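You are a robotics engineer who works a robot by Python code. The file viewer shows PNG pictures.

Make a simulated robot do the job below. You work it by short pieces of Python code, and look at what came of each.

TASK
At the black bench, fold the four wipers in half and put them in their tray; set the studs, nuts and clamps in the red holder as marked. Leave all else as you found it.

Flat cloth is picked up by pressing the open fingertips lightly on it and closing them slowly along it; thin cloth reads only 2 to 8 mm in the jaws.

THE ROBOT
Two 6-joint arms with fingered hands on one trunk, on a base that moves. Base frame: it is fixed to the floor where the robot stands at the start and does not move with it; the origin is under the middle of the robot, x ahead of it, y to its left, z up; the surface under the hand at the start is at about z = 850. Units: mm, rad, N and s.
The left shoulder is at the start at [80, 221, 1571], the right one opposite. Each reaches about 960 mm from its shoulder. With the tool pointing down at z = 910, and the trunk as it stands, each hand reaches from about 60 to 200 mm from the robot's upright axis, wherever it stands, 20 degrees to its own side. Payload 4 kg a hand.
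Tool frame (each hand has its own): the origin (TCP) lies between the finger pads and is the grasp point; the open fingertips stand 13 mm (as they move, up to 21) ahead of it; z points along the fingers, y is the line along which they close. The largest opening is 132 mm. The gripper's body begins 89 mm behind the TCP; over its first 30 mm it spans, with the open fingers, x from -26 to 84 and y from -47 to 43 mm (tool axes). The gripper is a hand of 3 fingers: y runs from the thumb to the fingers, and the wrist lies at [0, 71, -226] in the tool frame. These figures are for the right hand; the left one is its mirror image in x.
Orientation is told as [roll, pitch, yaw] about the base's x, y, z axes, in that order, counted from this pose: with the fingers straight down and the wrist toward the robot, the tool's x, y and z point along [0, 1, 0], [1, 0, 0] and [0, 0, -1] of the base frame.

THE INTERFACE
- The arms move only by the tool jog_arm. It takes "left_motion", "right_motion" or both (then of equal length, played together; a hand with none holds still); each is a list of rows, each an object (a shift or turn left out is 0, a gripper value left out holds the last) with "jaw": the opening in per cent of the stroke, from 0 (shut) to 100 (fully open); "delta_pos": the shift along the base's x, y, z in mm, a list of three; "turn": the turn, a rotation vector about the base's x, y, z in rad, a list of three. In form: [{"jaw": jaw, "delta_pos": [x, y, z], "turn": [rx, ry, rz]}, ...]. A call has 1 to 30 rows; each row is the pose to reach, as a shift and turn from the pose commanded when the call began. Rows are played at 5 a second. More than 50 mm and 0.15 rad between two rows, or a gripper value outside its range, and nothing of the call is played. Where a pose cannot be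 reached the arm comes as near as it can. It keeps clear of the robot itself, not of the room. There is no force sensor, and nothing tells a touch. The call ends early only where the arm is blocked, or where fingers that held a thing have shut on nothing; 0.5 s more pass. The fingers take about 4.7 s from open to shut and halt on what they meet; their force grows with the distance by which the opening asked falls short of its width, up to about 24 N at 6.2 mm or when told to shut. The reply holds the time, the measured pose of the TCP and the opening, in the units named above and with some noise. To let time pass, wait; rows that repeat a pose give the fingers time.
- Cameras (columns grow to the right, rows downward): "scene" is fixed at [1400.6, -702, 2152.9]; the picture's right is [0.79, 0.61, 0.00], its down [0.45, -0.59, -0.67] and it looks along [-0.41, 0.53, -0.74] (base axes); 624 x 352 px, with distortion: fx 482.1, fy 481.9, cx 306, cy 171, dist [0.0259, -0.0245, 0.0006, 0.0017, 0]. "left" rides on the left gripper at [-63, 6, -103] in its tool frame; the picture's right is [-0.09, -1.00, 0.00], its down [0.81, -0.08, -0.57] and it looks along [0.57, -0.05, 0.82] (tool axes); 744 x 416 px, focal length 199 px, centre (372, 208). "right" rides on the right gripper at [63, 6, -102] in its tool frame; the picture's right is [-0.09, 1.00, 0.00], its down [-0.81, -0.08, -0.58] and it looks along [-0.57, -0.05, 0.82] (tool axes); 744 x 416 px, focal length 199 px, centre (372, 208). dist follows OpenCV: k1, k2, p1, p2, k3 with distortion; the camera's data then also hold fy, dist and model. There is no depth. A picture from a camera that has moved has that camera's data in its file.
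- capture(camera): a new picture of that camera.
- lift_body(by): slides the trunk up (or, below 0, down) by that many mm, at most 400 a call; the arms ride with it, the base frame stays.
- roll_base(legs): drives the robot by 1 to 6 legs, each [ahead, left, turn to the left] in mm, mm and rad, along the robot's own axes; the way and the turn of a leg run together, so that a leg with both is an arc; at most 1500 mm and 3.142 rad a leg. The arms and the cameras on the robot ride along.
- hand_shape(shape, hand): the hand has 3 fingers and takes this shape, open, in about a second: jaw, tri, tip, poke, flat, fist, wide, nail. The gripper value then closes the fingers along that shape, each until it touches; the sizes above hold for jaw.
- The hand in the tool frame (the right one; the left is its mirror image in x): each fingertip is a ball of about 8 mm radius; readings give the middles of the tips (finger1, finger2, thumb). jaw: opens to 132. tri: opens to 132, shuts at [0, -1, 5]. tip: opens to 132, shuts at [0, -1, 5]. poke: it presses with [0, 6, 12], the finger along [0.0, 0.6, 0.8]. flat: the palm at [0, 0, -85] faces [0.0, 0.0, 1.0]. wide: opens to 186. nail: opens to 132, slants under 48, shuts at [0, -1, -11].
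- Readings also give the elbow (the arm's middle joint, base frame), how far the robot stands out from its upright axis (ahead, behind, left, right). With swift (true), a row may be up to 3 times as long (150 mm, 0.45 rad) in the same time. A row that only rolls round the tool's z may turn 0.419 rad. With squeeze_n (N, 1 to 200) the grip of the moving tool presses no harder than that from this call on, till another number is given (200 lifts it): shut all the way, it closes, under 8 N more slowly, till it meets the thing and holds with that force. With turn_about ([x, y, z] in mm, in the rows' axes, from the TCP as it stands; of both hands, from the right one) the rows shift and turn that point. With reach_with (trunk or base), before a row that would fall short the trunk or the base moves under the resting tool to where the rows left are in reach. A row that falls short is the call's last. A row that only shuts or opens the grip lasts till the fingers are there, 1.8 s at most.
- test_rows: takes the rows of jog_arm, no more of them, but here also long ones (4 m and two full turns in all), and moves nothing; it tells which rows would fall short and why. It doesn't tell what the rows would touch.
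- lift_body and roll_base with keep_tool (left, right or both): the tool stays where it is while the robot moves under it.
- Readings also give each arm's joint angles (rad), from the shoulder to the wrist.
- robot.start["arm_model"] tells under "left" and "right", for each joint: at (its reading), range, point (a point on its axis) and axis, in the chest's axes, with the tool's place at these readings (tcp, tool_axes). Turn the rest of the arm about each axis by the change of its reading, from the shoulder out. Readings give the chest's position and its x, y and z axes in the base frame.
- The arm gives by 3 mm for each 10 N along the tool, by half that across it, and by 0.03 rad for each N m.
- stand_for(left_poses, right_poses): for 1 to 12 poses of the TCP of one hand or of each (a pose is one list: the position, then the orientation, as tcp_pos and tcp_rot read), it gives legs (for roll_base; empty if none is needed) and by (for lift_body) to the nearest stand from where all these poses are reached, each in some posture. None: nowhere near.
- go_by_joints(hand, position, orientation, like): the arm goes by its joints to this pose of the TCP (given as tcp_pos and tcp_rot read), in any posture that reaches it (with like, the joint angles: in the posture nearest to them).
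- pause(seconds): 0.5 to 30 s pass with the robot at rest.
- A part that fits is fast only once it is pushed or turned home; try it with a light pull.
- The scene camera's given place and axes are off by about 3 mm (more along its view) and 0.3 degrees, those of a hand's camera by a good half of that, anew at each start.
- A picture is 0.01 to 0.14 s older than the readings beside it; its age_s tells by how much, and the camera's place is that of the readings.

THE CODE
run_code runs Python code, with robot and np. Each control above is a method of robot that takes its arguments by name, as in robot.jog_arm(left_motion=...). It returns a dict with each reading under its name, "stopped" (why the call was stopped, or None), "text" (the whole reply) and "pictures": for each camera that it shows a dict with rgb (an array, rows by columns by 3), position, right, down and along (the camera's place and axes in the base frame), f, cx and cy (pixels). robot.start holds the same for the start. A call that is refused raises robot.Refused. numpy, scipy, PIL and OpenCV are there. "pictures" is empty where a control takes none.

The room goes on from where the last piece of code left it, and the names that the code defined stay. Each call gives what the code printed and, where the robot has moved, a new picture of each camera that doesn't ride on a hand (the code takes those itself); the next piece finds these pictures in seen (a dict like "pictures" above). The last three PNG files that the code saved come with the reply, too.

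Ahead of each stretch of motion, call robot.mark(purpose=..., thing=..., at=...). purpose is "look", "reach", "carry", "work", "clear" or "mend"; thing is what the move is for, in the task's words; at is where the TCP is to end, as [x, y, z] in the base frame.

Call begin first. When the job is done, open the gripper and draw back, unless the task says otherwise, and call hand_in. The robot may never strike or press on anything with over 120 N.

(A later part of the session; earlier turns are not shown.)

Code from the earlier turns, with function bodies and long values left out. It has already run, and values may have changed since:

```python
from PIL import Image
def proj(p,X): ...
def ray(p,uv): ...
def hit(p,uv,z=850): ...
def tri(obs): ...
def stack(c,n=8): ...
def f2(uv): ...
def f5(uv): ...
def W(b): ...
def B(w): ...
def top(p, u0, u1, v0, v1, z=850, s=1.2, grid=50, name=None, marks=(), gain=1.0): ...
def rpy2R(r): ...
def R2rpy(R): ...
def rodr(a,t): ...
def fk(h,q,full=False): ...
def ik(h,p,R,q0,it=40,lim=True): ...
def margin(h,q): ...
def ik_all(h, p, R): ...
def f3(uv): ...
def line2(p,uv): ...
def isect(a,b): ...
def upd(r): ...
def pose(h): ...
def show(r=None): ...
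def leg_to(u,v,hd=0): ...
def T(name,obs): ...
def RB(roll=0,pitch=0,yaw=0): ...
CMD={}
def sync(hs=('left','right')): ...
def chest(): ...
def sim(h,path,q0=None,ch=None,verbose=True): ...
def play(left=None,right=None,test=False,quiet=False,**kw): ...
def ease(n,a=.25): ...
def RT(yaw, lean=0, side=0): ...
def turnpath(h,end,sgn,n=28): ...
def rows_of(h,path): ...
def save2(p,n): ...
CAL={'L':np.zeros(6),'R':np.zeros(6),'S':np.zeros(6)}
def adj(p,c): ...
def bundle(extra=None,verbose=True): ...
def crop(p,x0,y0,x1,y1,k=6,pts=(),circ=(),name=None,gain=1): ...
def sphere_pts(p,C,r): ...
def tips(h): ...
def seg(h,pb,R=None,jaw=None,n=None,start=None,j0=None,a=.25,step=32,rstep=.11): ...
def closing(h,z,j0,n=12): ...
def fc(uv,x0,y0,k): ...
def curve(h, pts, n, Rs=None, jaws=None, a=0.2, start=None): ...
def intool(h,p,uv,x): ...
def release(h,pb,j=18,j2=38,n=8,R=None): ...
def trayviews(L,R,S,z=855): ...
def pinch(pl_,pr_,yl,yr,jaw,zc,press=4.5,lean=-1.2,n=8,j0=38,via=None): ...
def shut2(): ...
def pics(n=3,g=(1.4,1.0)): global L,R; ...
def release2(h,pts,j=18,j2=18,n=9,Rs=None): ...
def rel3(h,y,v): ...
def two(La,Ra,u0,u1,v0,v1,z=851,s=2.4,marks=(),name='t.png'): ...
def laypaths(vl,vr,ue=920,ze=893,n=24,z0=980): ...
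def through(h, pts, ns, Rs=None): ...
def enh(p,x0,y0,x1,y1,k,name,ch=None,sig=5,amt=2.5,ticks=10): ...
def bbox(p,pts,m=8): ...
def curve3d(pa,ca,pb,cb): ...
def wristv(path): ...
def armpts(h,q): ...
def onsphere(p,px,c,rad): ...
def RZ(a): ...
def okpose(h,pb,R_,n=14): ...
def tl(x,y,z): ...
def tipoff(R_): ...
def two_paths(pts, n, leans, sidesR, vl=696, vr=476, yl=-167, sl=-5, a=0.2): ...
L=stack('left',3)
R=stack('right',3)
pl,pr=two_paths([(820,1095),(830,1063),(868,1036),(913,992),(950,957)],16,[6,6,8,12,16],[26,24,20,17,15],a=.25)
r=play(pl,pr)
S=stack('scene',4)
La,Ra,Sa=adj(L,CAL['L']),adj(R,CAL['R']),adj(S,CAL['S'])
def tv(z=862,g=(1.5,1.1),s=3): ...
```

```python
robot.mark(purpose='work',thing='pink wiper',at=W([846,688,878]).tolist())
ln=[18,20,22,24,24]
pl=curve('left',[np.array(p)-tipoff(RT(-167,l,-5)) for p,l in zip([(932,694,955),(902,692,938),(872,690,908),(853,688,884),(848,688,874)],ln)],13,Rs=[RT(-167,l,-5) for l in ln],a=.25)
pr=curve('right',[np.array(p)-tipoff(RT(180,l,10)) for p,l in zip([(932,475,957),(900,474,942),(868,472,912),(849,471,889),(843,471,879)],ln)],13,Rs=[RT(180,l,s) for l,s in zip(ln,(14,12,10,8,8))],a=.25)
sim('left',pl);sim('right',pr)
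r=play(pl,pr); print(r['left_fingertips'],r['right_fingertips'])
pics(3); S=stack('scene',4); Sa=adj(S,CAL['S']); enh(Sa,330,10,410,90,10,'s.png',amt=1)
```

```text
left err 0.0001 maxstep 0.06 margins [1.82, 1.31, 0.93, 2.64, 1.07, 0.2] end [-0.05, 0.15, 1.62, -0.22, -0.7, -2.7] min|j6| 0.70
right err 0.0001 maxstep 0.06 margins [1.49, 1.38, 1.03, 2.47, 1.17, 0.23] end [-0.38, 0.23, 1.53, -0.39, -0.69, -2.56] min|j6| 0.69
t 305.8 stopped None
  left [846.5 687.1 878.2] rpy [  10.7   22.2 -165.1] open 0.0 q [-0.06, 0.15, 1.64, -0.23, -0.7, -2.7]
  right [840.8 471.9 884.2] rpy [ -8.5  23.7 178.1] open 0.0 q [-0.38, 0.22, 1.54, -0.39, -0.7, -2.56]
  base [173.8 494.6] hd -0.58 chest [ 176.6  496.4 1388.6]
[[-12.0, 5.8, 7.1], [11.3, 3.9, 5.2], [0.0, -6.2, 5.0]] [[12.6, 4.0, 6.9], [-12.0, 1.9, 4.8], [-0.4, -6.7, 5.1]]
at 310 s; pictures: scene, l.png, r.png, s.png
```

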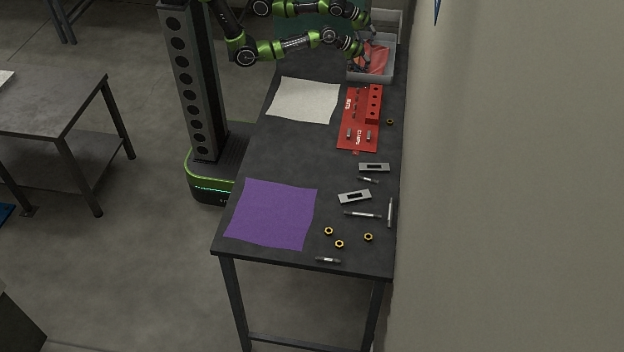

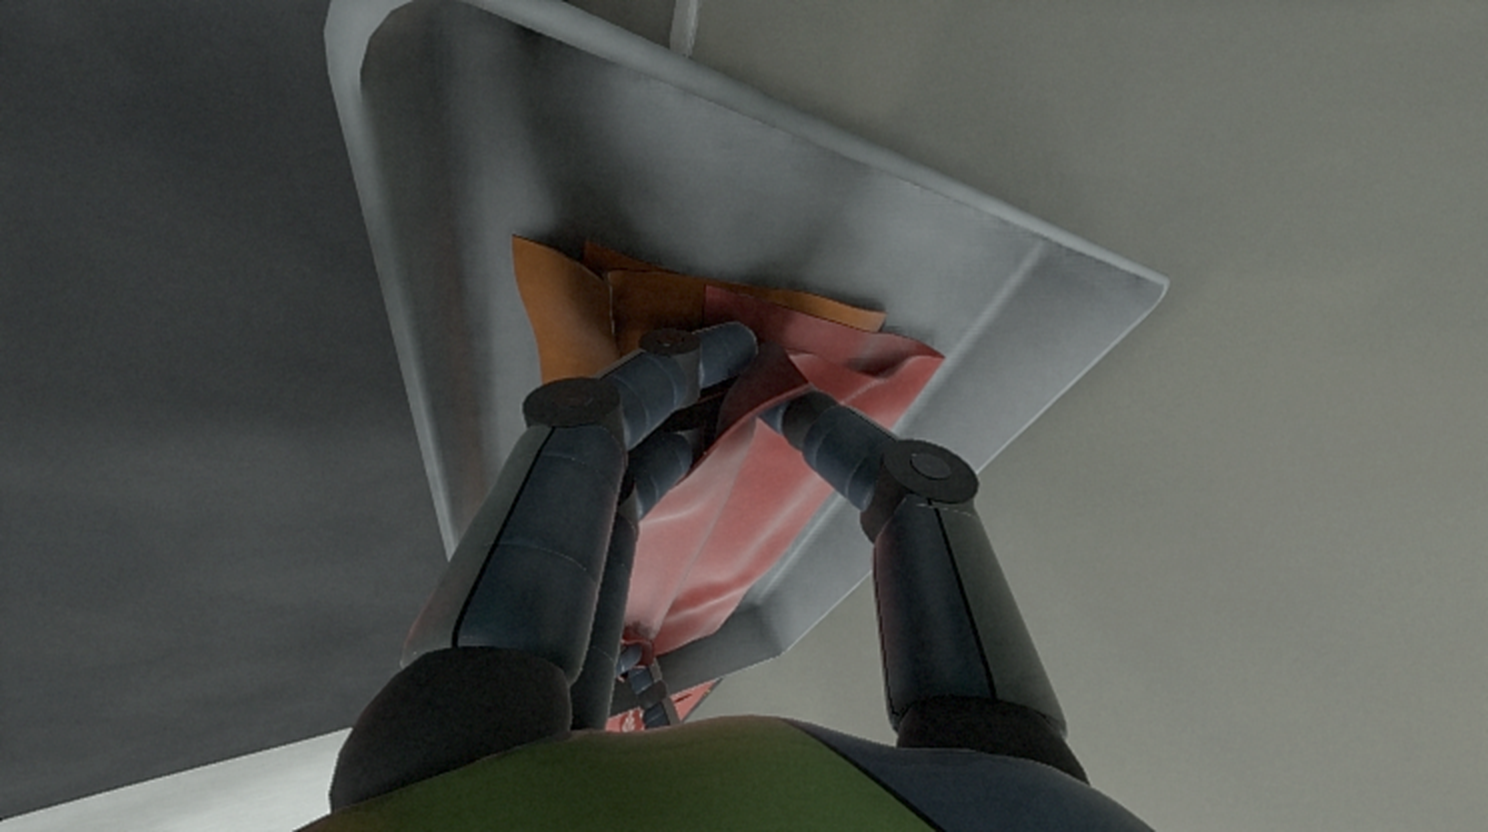

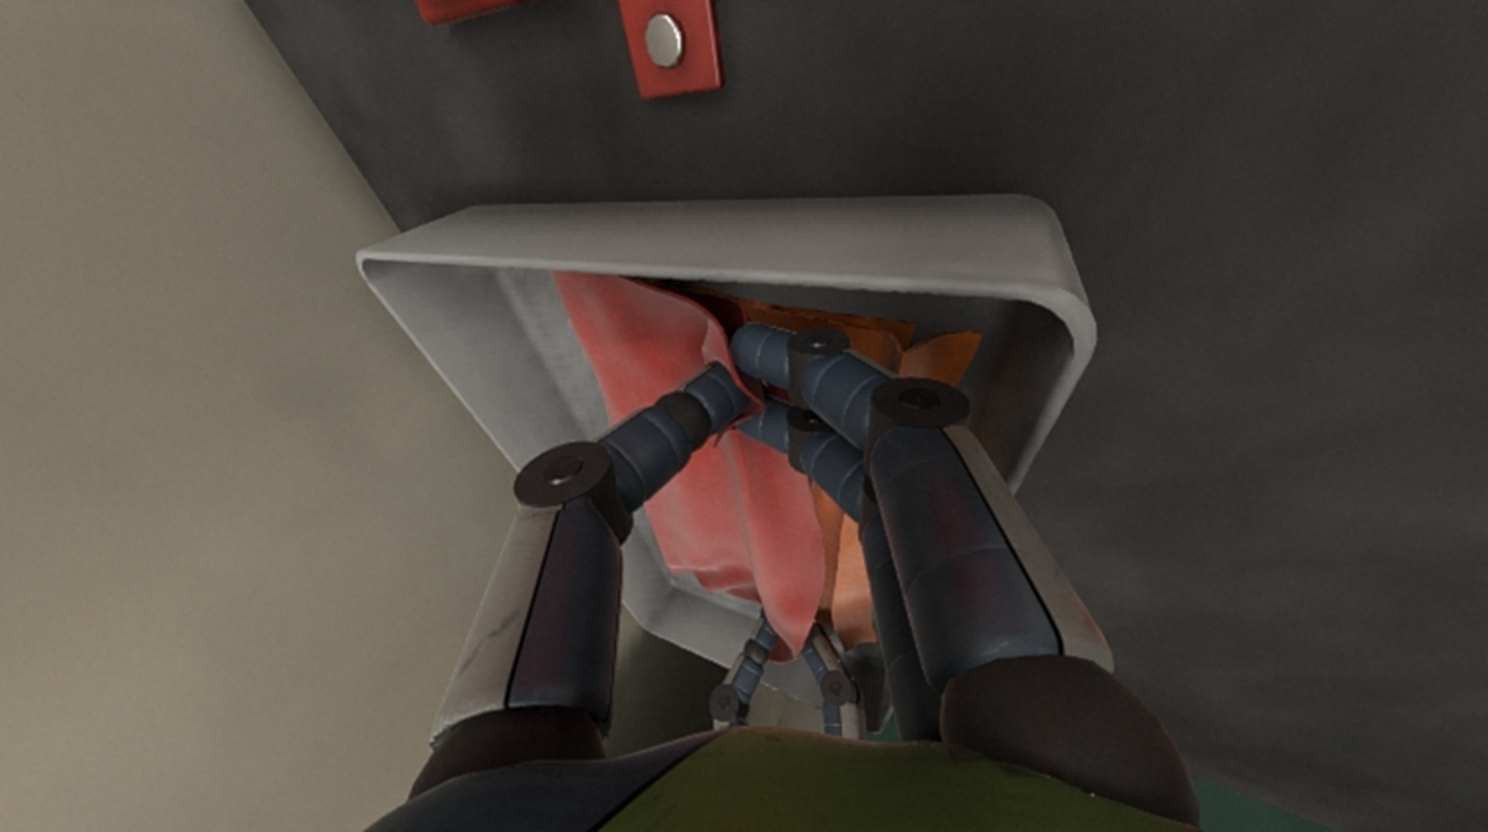

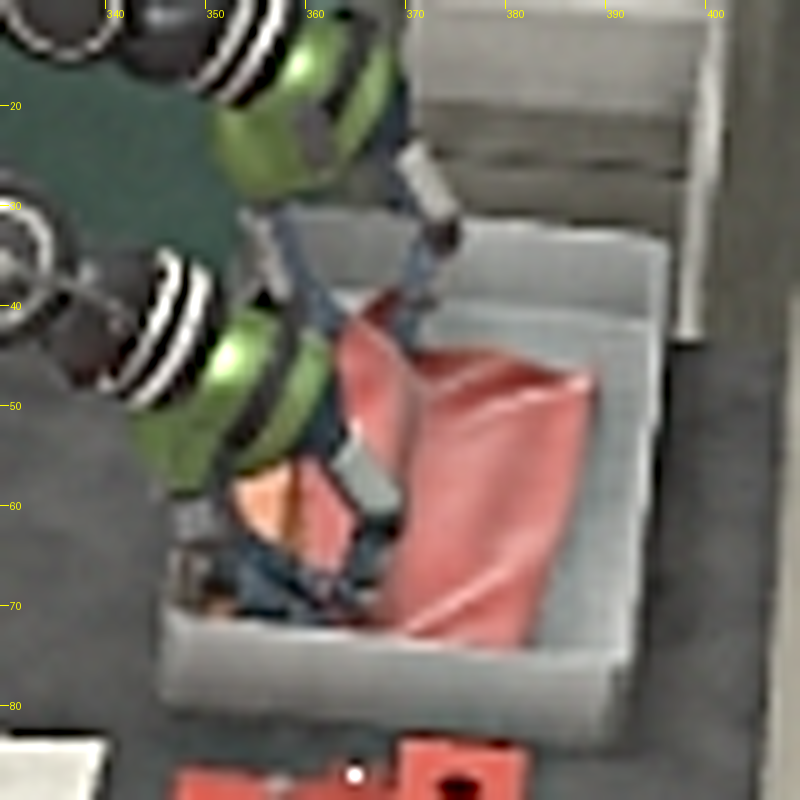

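```python
robot.mark(purpose='clear',thing='pink wiper',at=W([790,690,1010]).tolist())
pl=[(CMD['left'][0],CMD['left'][1],13)]+curve('left',[[836,687,884],[818,688,905],[800,690,950],[790,690,1010]],11,Rs=[RT(-167,12,-5),RT(-167,6,-5),RT(-167,2,-5),RT(-167,0,-5)],jaws=[13,13,15,20,24],a=.35)
pr=[(CMD['right'][0],CMD['right'][1],13)]+curve('right',[[832,472,890],[818,472,910],[800,476,950],[790,480,1010]],11,Rs=[RT(180,12,8),RT(180,6,7),RT(180,2,6),RT(180,0,5)],jaws=[13,13,15,20,24],a=.35)
sim('left',pl);sim('right',pr)
r=play(pl,pr)
pics(6); S=stack('scene',6); Sa=adj(S,CAL['S']); enh(Sa,330,10,410,90,10,'s.png',amt=1); tv(866)
```

```text
left err 0.0001 maxstep 0.17 margins [1.82, 1.31, 0.72, 2.64, 0.45, 0.13] end [-0.04, 0.38, 1.85, -0.11, -1.56, -2.87] min|j6| 0.70
right err 0.0001 maxstep 0.16 margins [1.48, 1.38, 0.86, 2.47, 0.51, 0.22] end [-0.39, 0.47, 1.71, -0.18, -1.49, -2.78] min|j6| 0.69
t 313.5 stopped None
  left [ 789.8  689.3 1009.8] rpy [   5.    -0.9 -167. ] open 29.6 q [-0.04, 0.37, 1.88, -0.11, -1.56, -2.87]
  right [ 789.8  480.8 1010.1] rpy [ -5.1  -0.1 179.8] open 29.9 q [-0.39, 0.46, 1.73, -0.18, -1.51, -2.78]
  base [173.8 494.6] hd -0.58 chest [ 177.4  496.5 1388.6]
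at 313 s; pictures: scene, r.png, s.png, t.png
```

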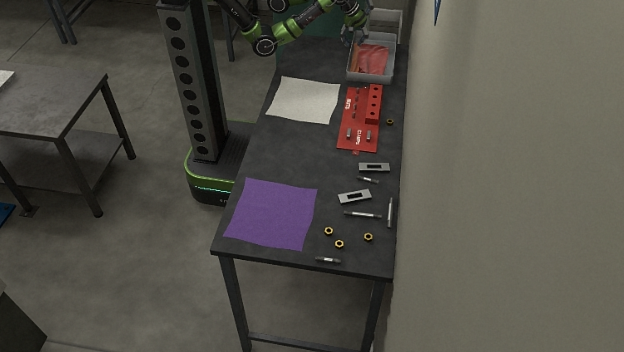

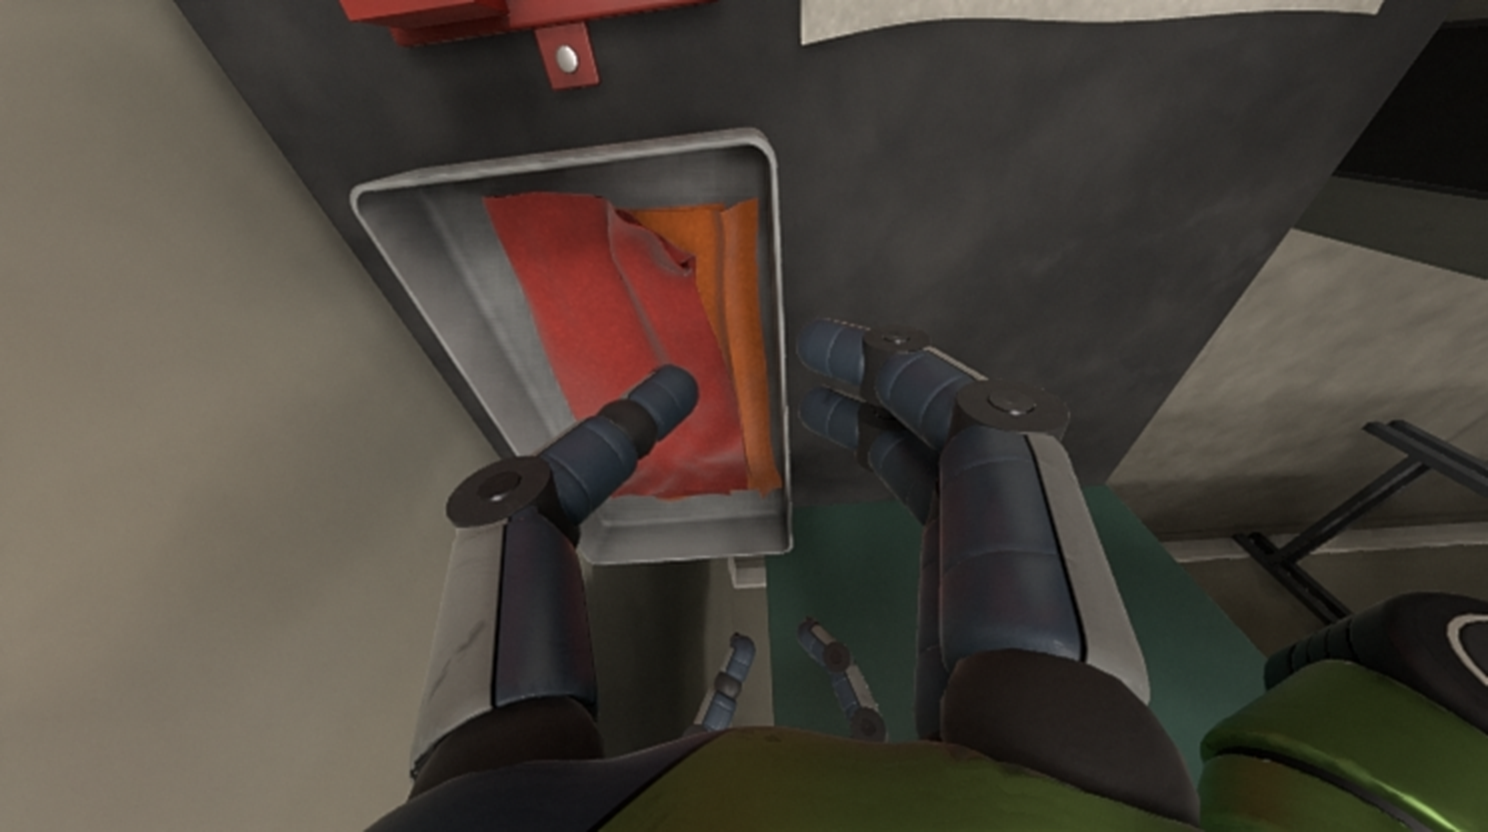

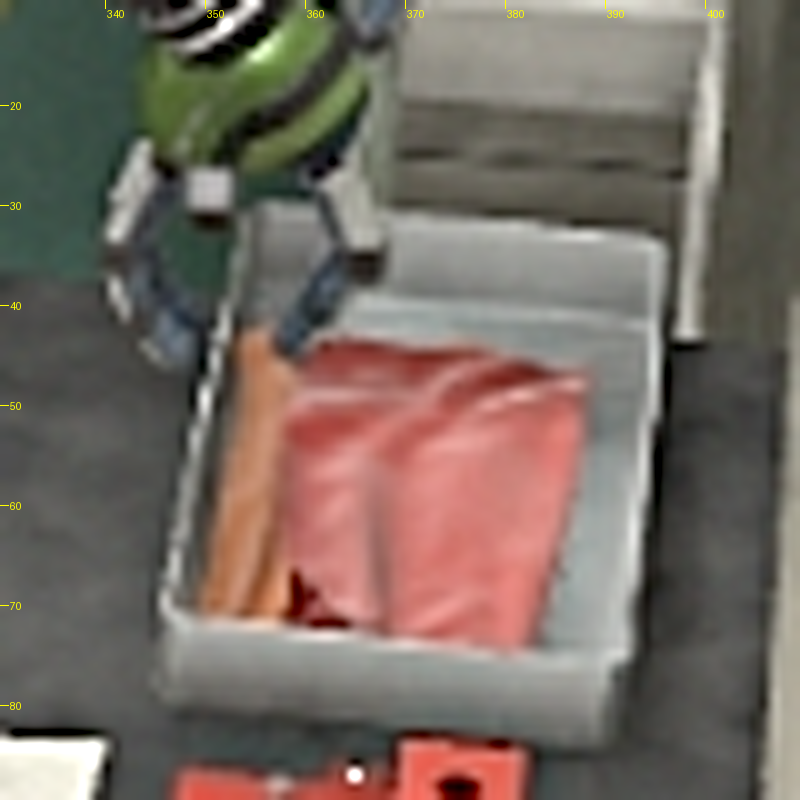

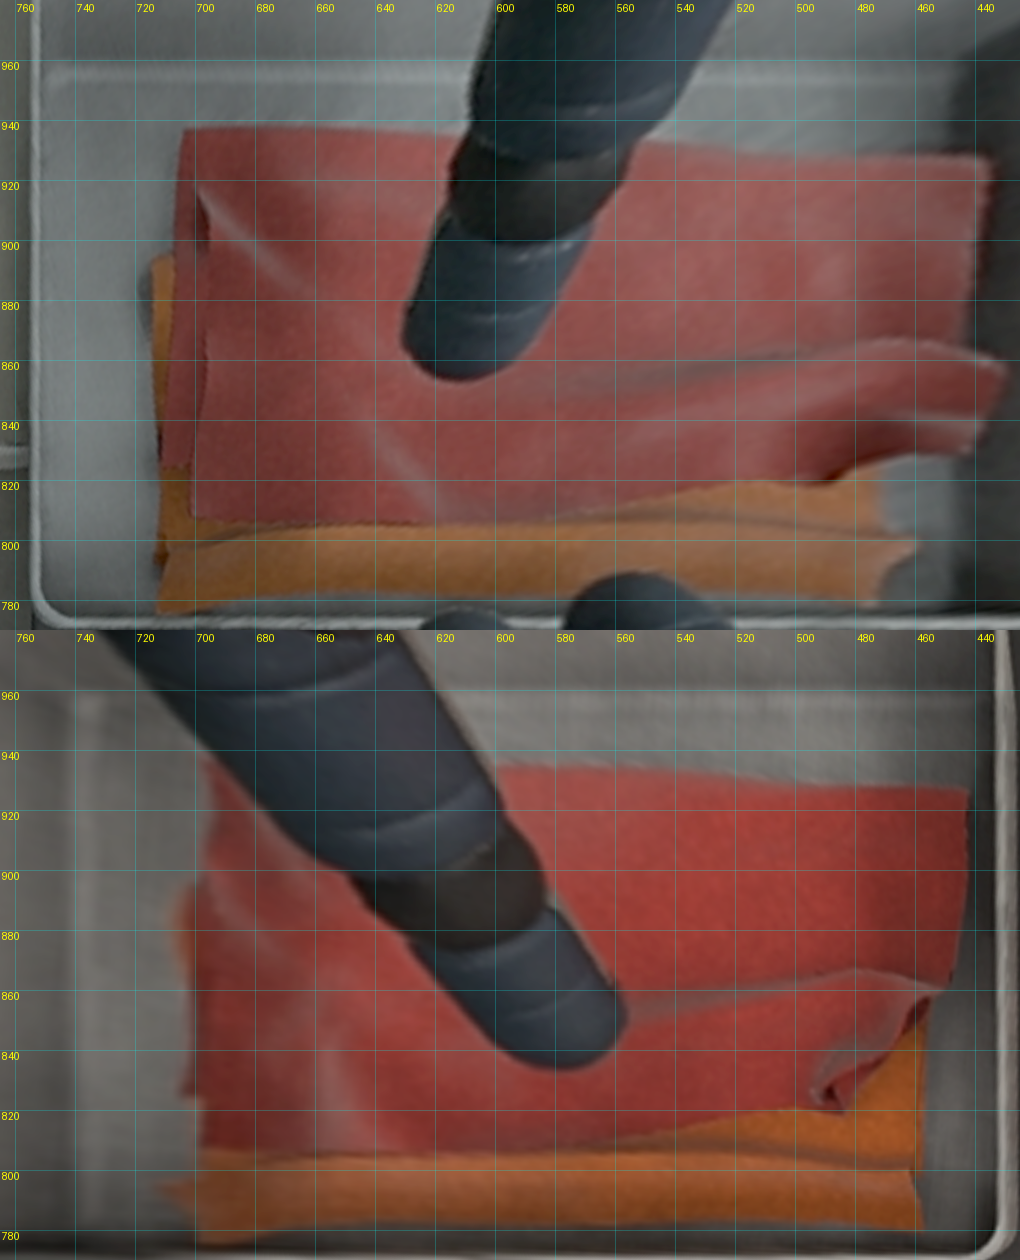

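```python
robot.mark(purpose='reach',thing='white wiper',at=W([620,388,865]).tolist())
r=upd(robot.roll_base(legs=[leg_to(172,280,0)])); sync(); show()
pl=seg('left',[620,385,950],RT(-171,-1),jaw=21,j0=24,n=9)
pr=seg('right',[610,168,950],RT(178,-1),jaw=21,j0=24,n=9)
sim('left',pl);sim('right',pr)
r=play(pl,pr)
pics(6); S=stack('scene',8); La,Ra,Sa=adj(L,CAL['L']),adj(R,CAL['R']),adj(S,CAL['S'])
top(La,460,780,270,450,z=852,s=3,grid=20,name='l.png',gain=1.2);top(Ra,460,780,100,280,z=852,s=3,grid=20,name='r.png',gain=0.9)
```

```text
t 316.0 stopped None
  left [ 787.   476.8 1009.5] rpy [   4.7   -1.  -166.6] open 29.6 q [-0.04, 0.37, 1.87, -0.12, -1.57, -2.87]
  right [ 787.7  267.4 1009.8] rpy [  -4.9   -0.1 -179.8] open 29.9 q [-0.39, 0.46, 1.73, -0.18, -1.51, -2.78]
  base [173.  277.1] hd -0.36 chest [ 175.3  279.8 1388.6]
left err 0.0000 maxstep 0.06 margins [1.48, 1.12, 0.36, 2.53, 0.43, 0.13] end [-0.39, -0.03, 2.21, -0.34, -1.57, -2.7] min|j6| 1.56
right err 0.0000 maxstep 0.08 margins [1.48, 1.08, 0.32, 2.61, 0.44, 0.19] end [-0.37, -0.07, 2.25, -0.25, -1.54, -2.82] min|j6| 1.51
t 318.2 stopped None
  left [619.5 384.3 950.3] rpy [  -0.2   -1.1 -170.9] open 26.9 q [-0.39, -0.04, 2.22, -0.34, -1.58, -2.7]
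  right [609.8 166.9 950. ] rpy [ -0.1  -1.  177.8] open 27.9 q [-0.37, -0.08, 2.26, -0.25, -1.54, -2.81]
  base [173.  277.2] hd -0.36 chest [ 173.3  278.4 1388.6]
at 318 s; pictures: scene, l.png, r.png
```

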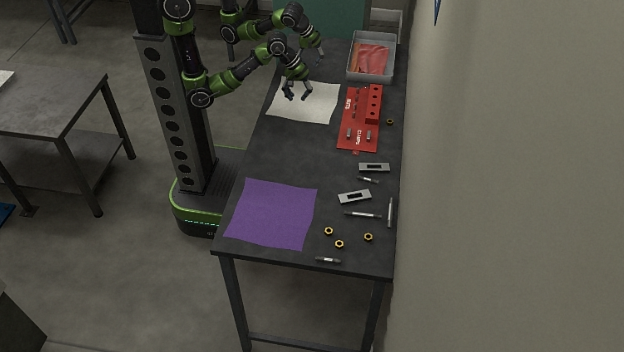

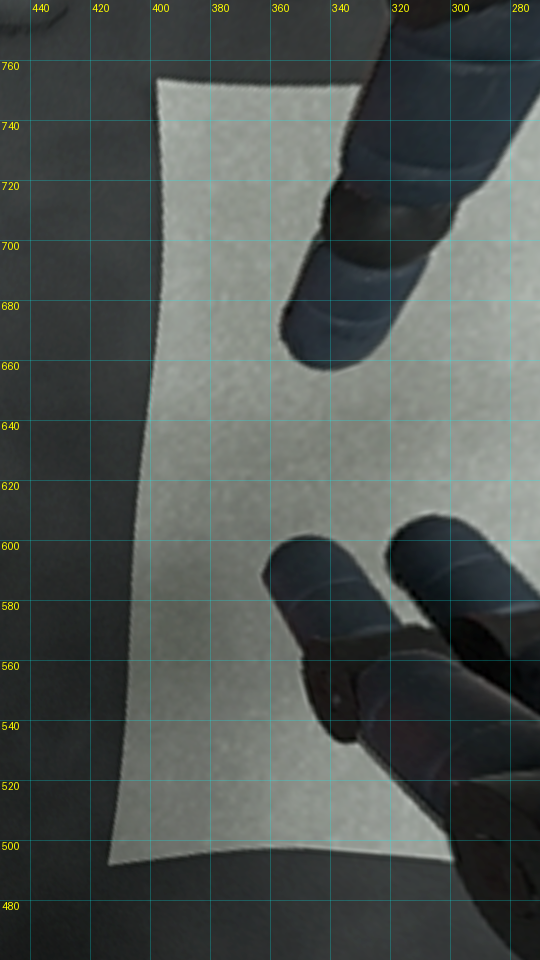

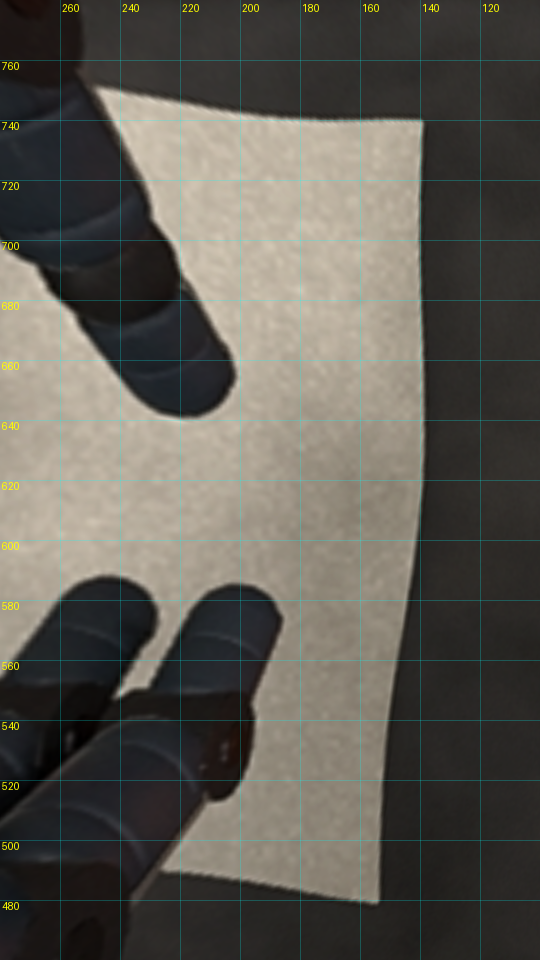

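```python
def press2(pl_,pr_,yl,yr,jaw=21,zc=865,press=5.5,lean=-1.0,n=5):
    ps=[]
    for h,p,y in(('left',pl_,yl),('right',pr_,yr)):
        R_=RT(y,lean)
        a=curve(h,[[p[0],p[1],zc+25],[p[0],p[1],zc+3]],n,Rs=[R_]*2,jaws=[jaw]*3)
        a+=[(W([p[0],p[1],zc-press*.4]),R_,jaw),(W([p[0],p[1],zc-press]),R_,jaw)]
        ps.append(a)
    r=play(*ps); print(r['left_fingertips'],r['right_fingertips']); return r
r=press2([623.5,383],[610,160],-171,178)
r=play([CMD['left']+(0,)],[CMD['right']+(0,)],squeeze_n=20); print(r['left_fingertips'],r['right_fingertips'])
pics(3); S=stack('scene',8); La,Ra,Sa=adj(L,CAL['L']),adj(R,CAL['R']),adj(S,CAL['S'])
a=top(La,460,780,310,450,z=852,s=3,grid=20,gain=1.2);b=top(Ra,460,780,100,240,z=852,s=3,grid=20,gain=0.9)
I=Image.new('RGB',(a.width*2,a.height));I.paste(a,(0,0));I.paste(b,(a.width,0));I.save('t.png')
```

```text
t 320.2 stopped None
  left [623.5 381.7 865. ] rpy [  -0.2   -0.5 -170.9] open 29.9 q [-0.4, -0.11, 2.02, -0.36, -1.32, -2.6]
  right [610.1 159.  864.5] rpy [ -0.2  -0.5 177.7] open 28.6 q [-0.34, -0.17, 2.08, -0.25, -1.26, -2.76]
  base [173.  277.2] hd -0.36 chest [ 170.9  278.7 1388.9]
[[-12.0, 22.5, 4.6], [12.2, 22.6, 5.2], [0.2, -23.4, 3.9]] [[12.4, 22.6, 4.1], [-11.9, 21.4, 5.4], [-0.2, -22.7, 4.2]]
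STOPPED stopped in row 1 (left hand): the held thing left the tool; the commanded pose is now the measured one
t 321.8 stopped stopped in row 1 (left hand): the held thing left the tool; the commanded pose is now the measured one
  left [624.  381.3 865.7] rpy [  -0.2   -0.8 -171. ] open 0.0 q [-0.4, -0.11, 2.03, -0.35, -1.33, -2.61]
  right [612.2 158.9 865.1] rpy [ -0.2  -0.2 177.7] open 0.3 q [-0.34, -0.17, 2.08, -0.25, -1.26, -2.76]
  base [173.  277.2] hd -0.36 chest [ 172.   278.5 1388.4]
[[-12.5, 16.2, 4.9], [11.6, 6.8, 5.6], [0.5, -4.9, 5.6]] [[12.0, 21.9, 5.8], [-11.4, 1.8, 6.3], [0.4, -7.7, 4.9]]
at 323 s; pictures: scene, l.png, r.png, t.png
```

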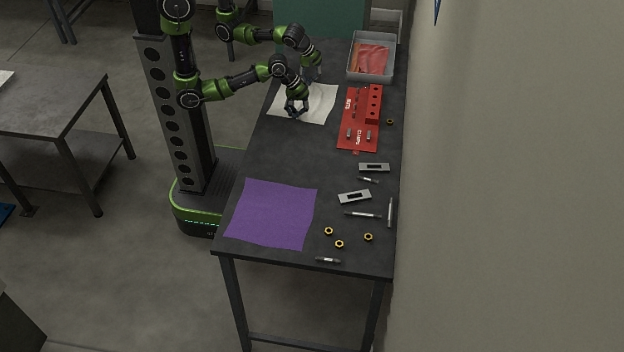

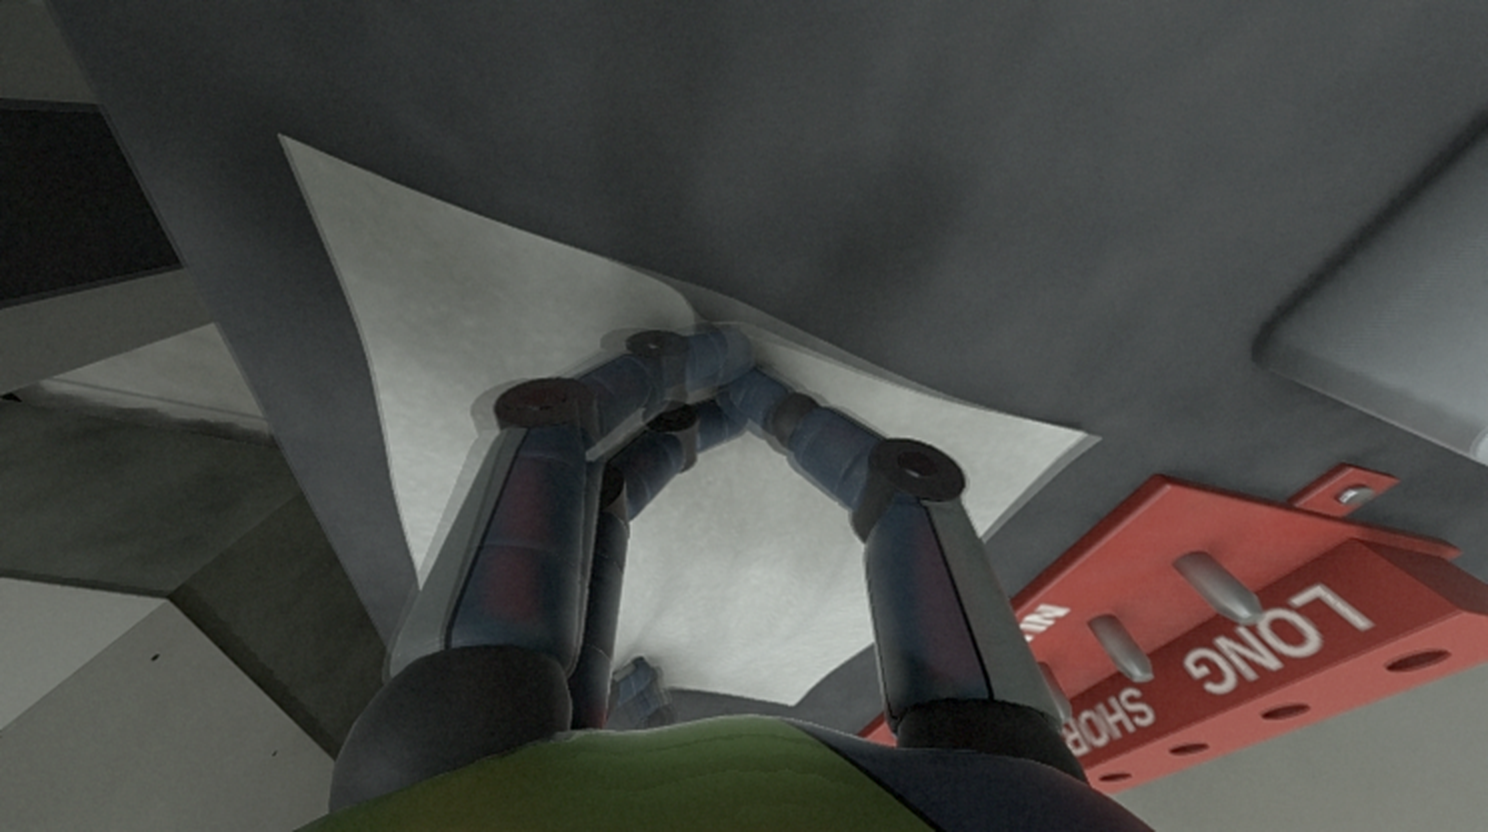

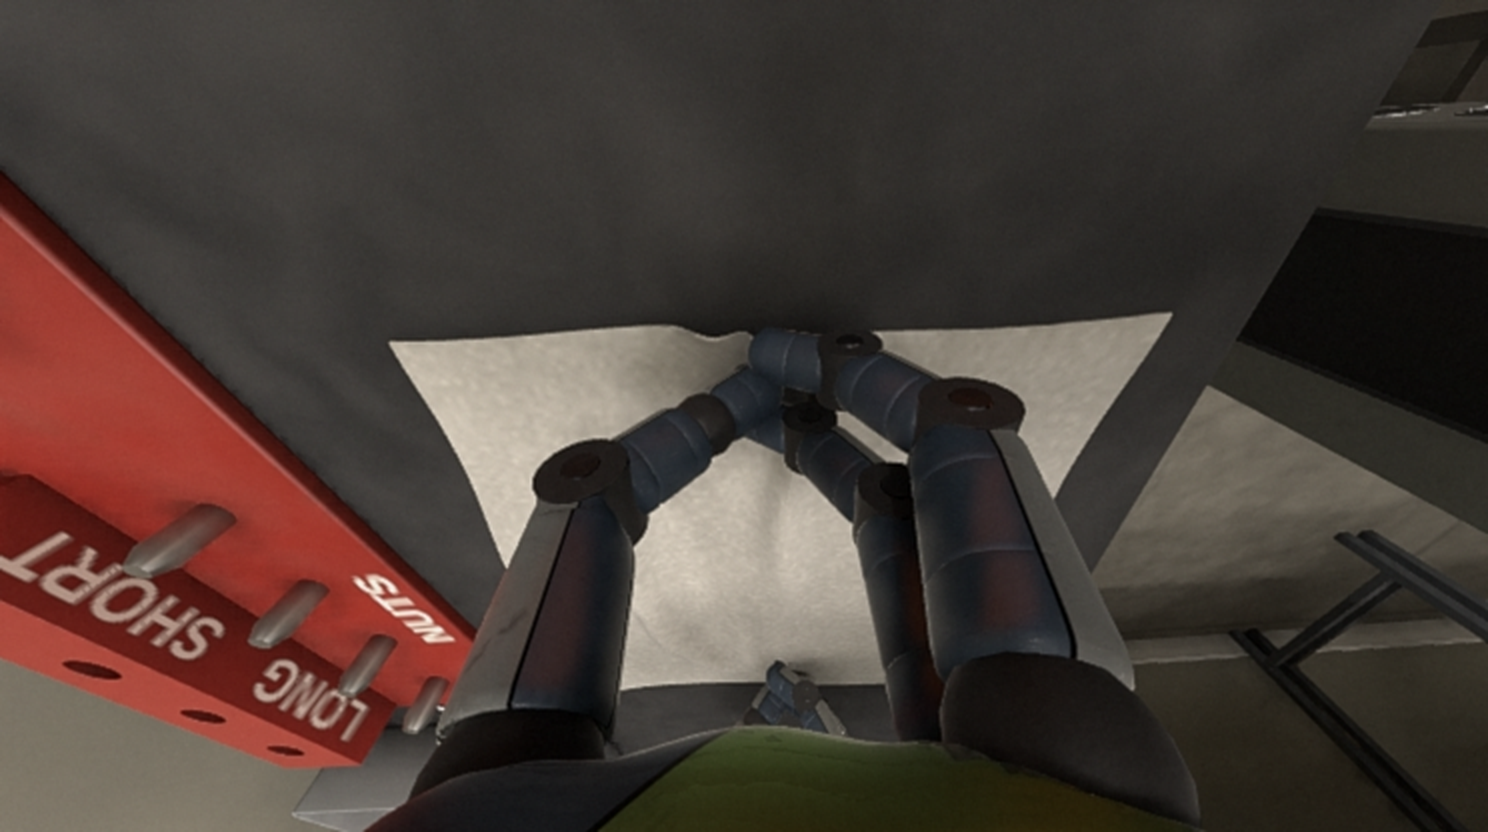

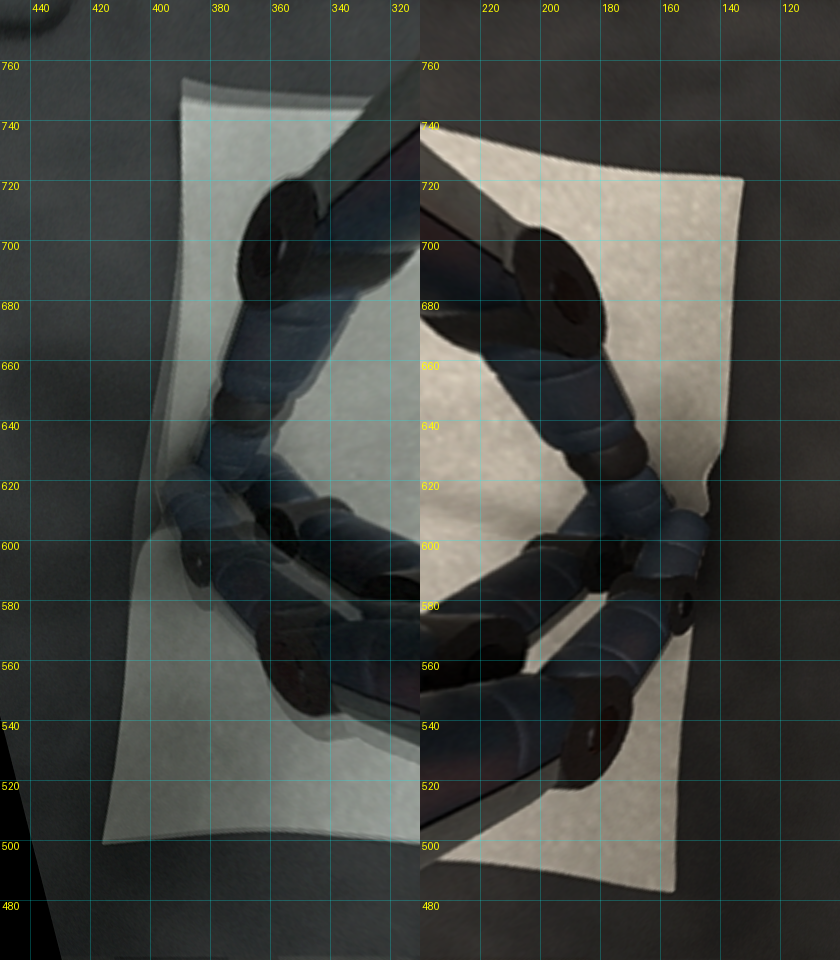

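```python
pics(4); La,Ra=adj(L,CAL['L']),adj(R,CAL['R'])
enh(La,310,130,440,250,7,'l.png',amt=1);enh(Ra,310,130,440,250,7,'r.png',amt=1)
def sides(u0=460,u1=780,vl=383,vr=160,name='t.png',g=(1.2,.9)):
    a=top(La,u0,u1,vl-73,vl+67,z=852,s=3,grid=20,gain=g[0]);b=top(Ra,u0,u1,vr-60,vr+80,z=852,s=3,grid=20,gain=g[1])
    I=Image.new('RGB',(a.width*2,a.height));I.paste(a,(0,0));I.paste(b,(a.width,0));I.save(name)
sides()
```

```text
at 323 s; pictures: l.png, r.png, t.png
```

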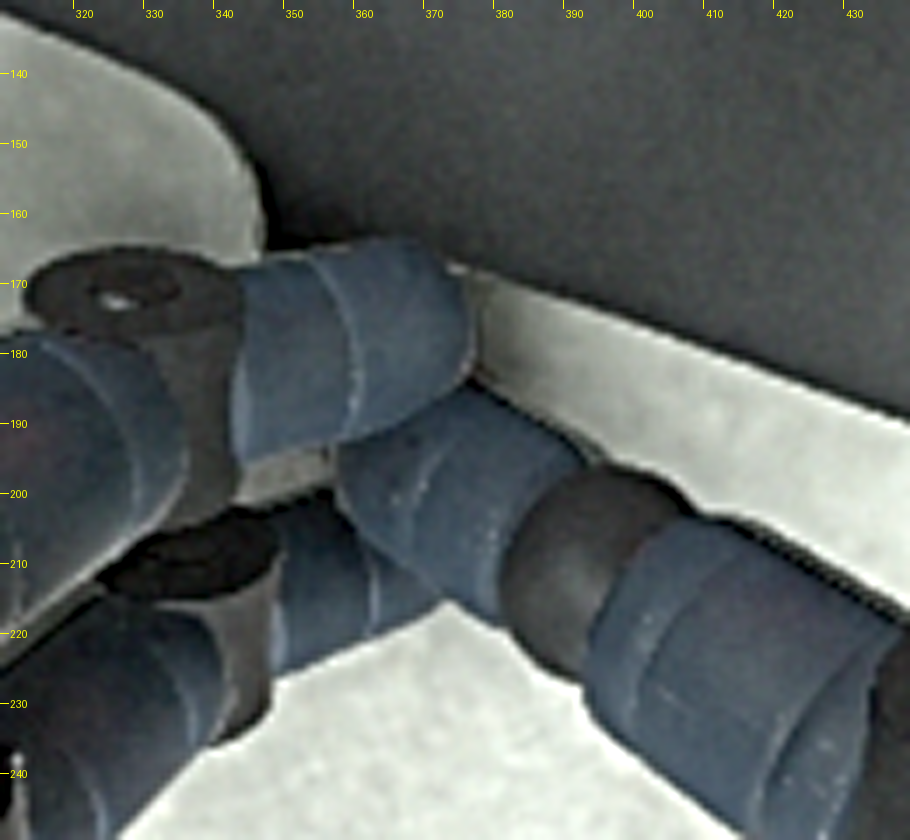

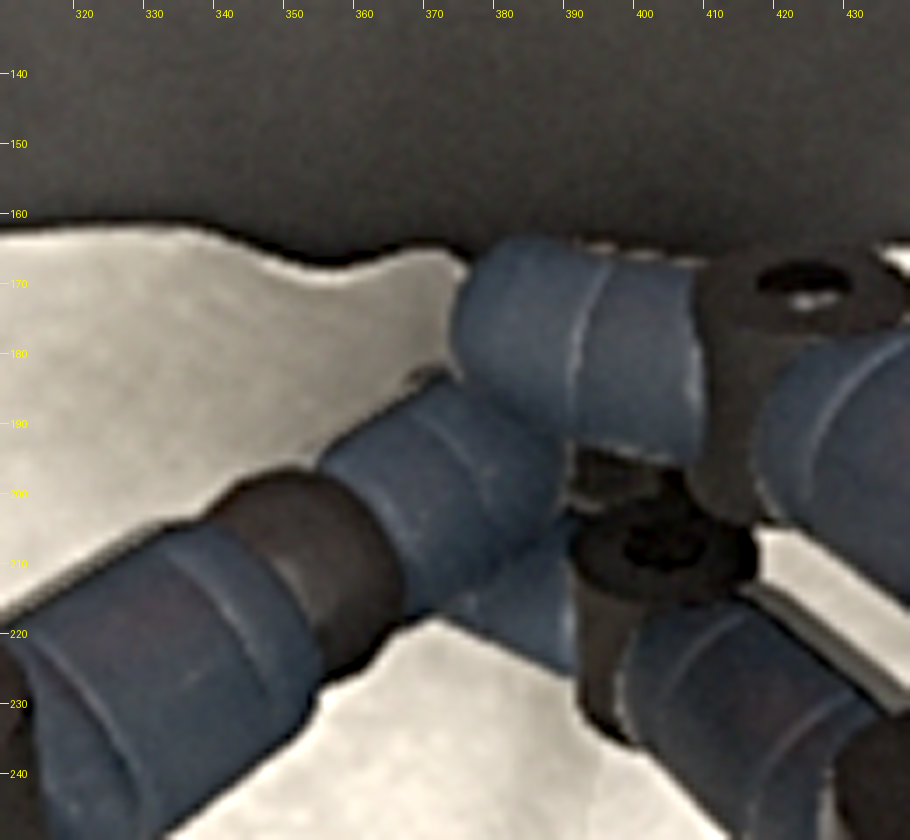

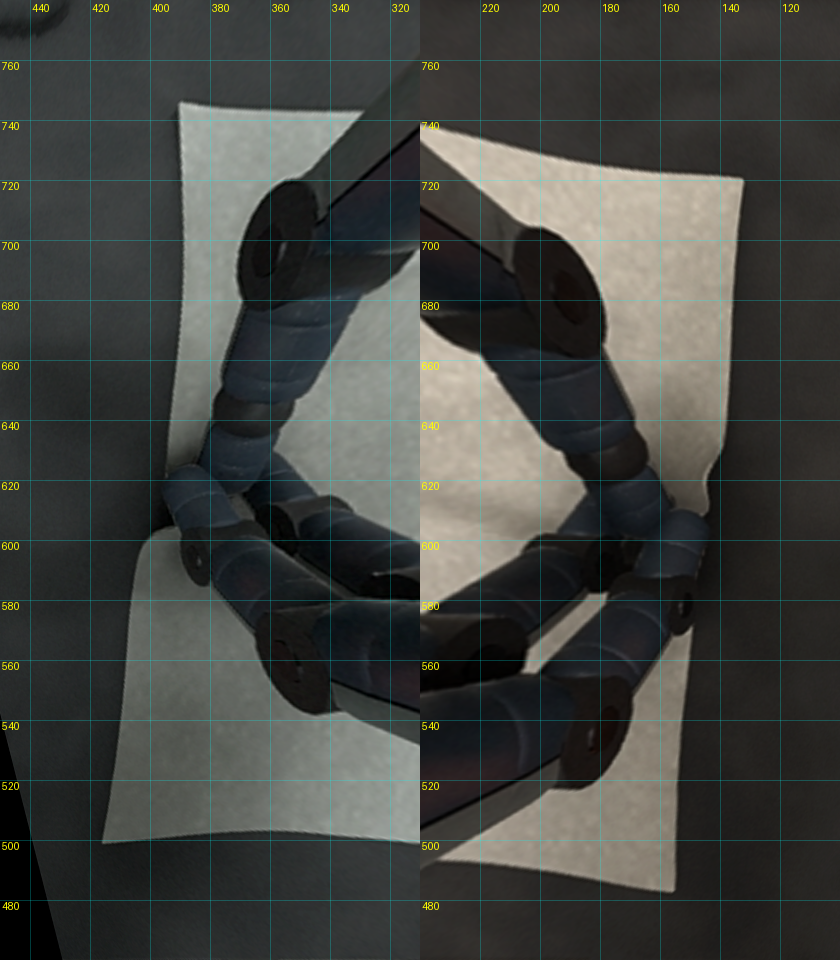

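```python
robot.mark(purpose='mend',thing='white wiper',at=W([622,380,862]).tolist())
sync()
pl=[(W([623,381,z]),RT(-171,-1),36) for z in(872,880,885,885)]
pr=[(W([608,160,z]),RT(178,-1),36) for z in(872,880,885,885)]
r=play(pl,pr,squeeze_n=200)
pics(4); La,Ra=adj(L,CAL['L']),adj(R,CAL['R']); sides()
```

```text
t 323.8 stopped None
  left [623.9 380.9 882.4] rpy [  -0.3   -0.9 -171. ] open 47.3 q [-0.4, -0.1, 2.07, -0.35, -1.38, -2.62]
  right [609.2 160.1 884.5] rpy [ -0.1  -0.9 178.2] open 47.3 q [-0.35, -0.16, 2.13, -0.24, -1.33, -2.78]
  base [173.  277.2] hd -0.36 chest [ 173.4  278.3 1388.6]
at 324 s; pictures: scene, l.png, r.png, t.png
```

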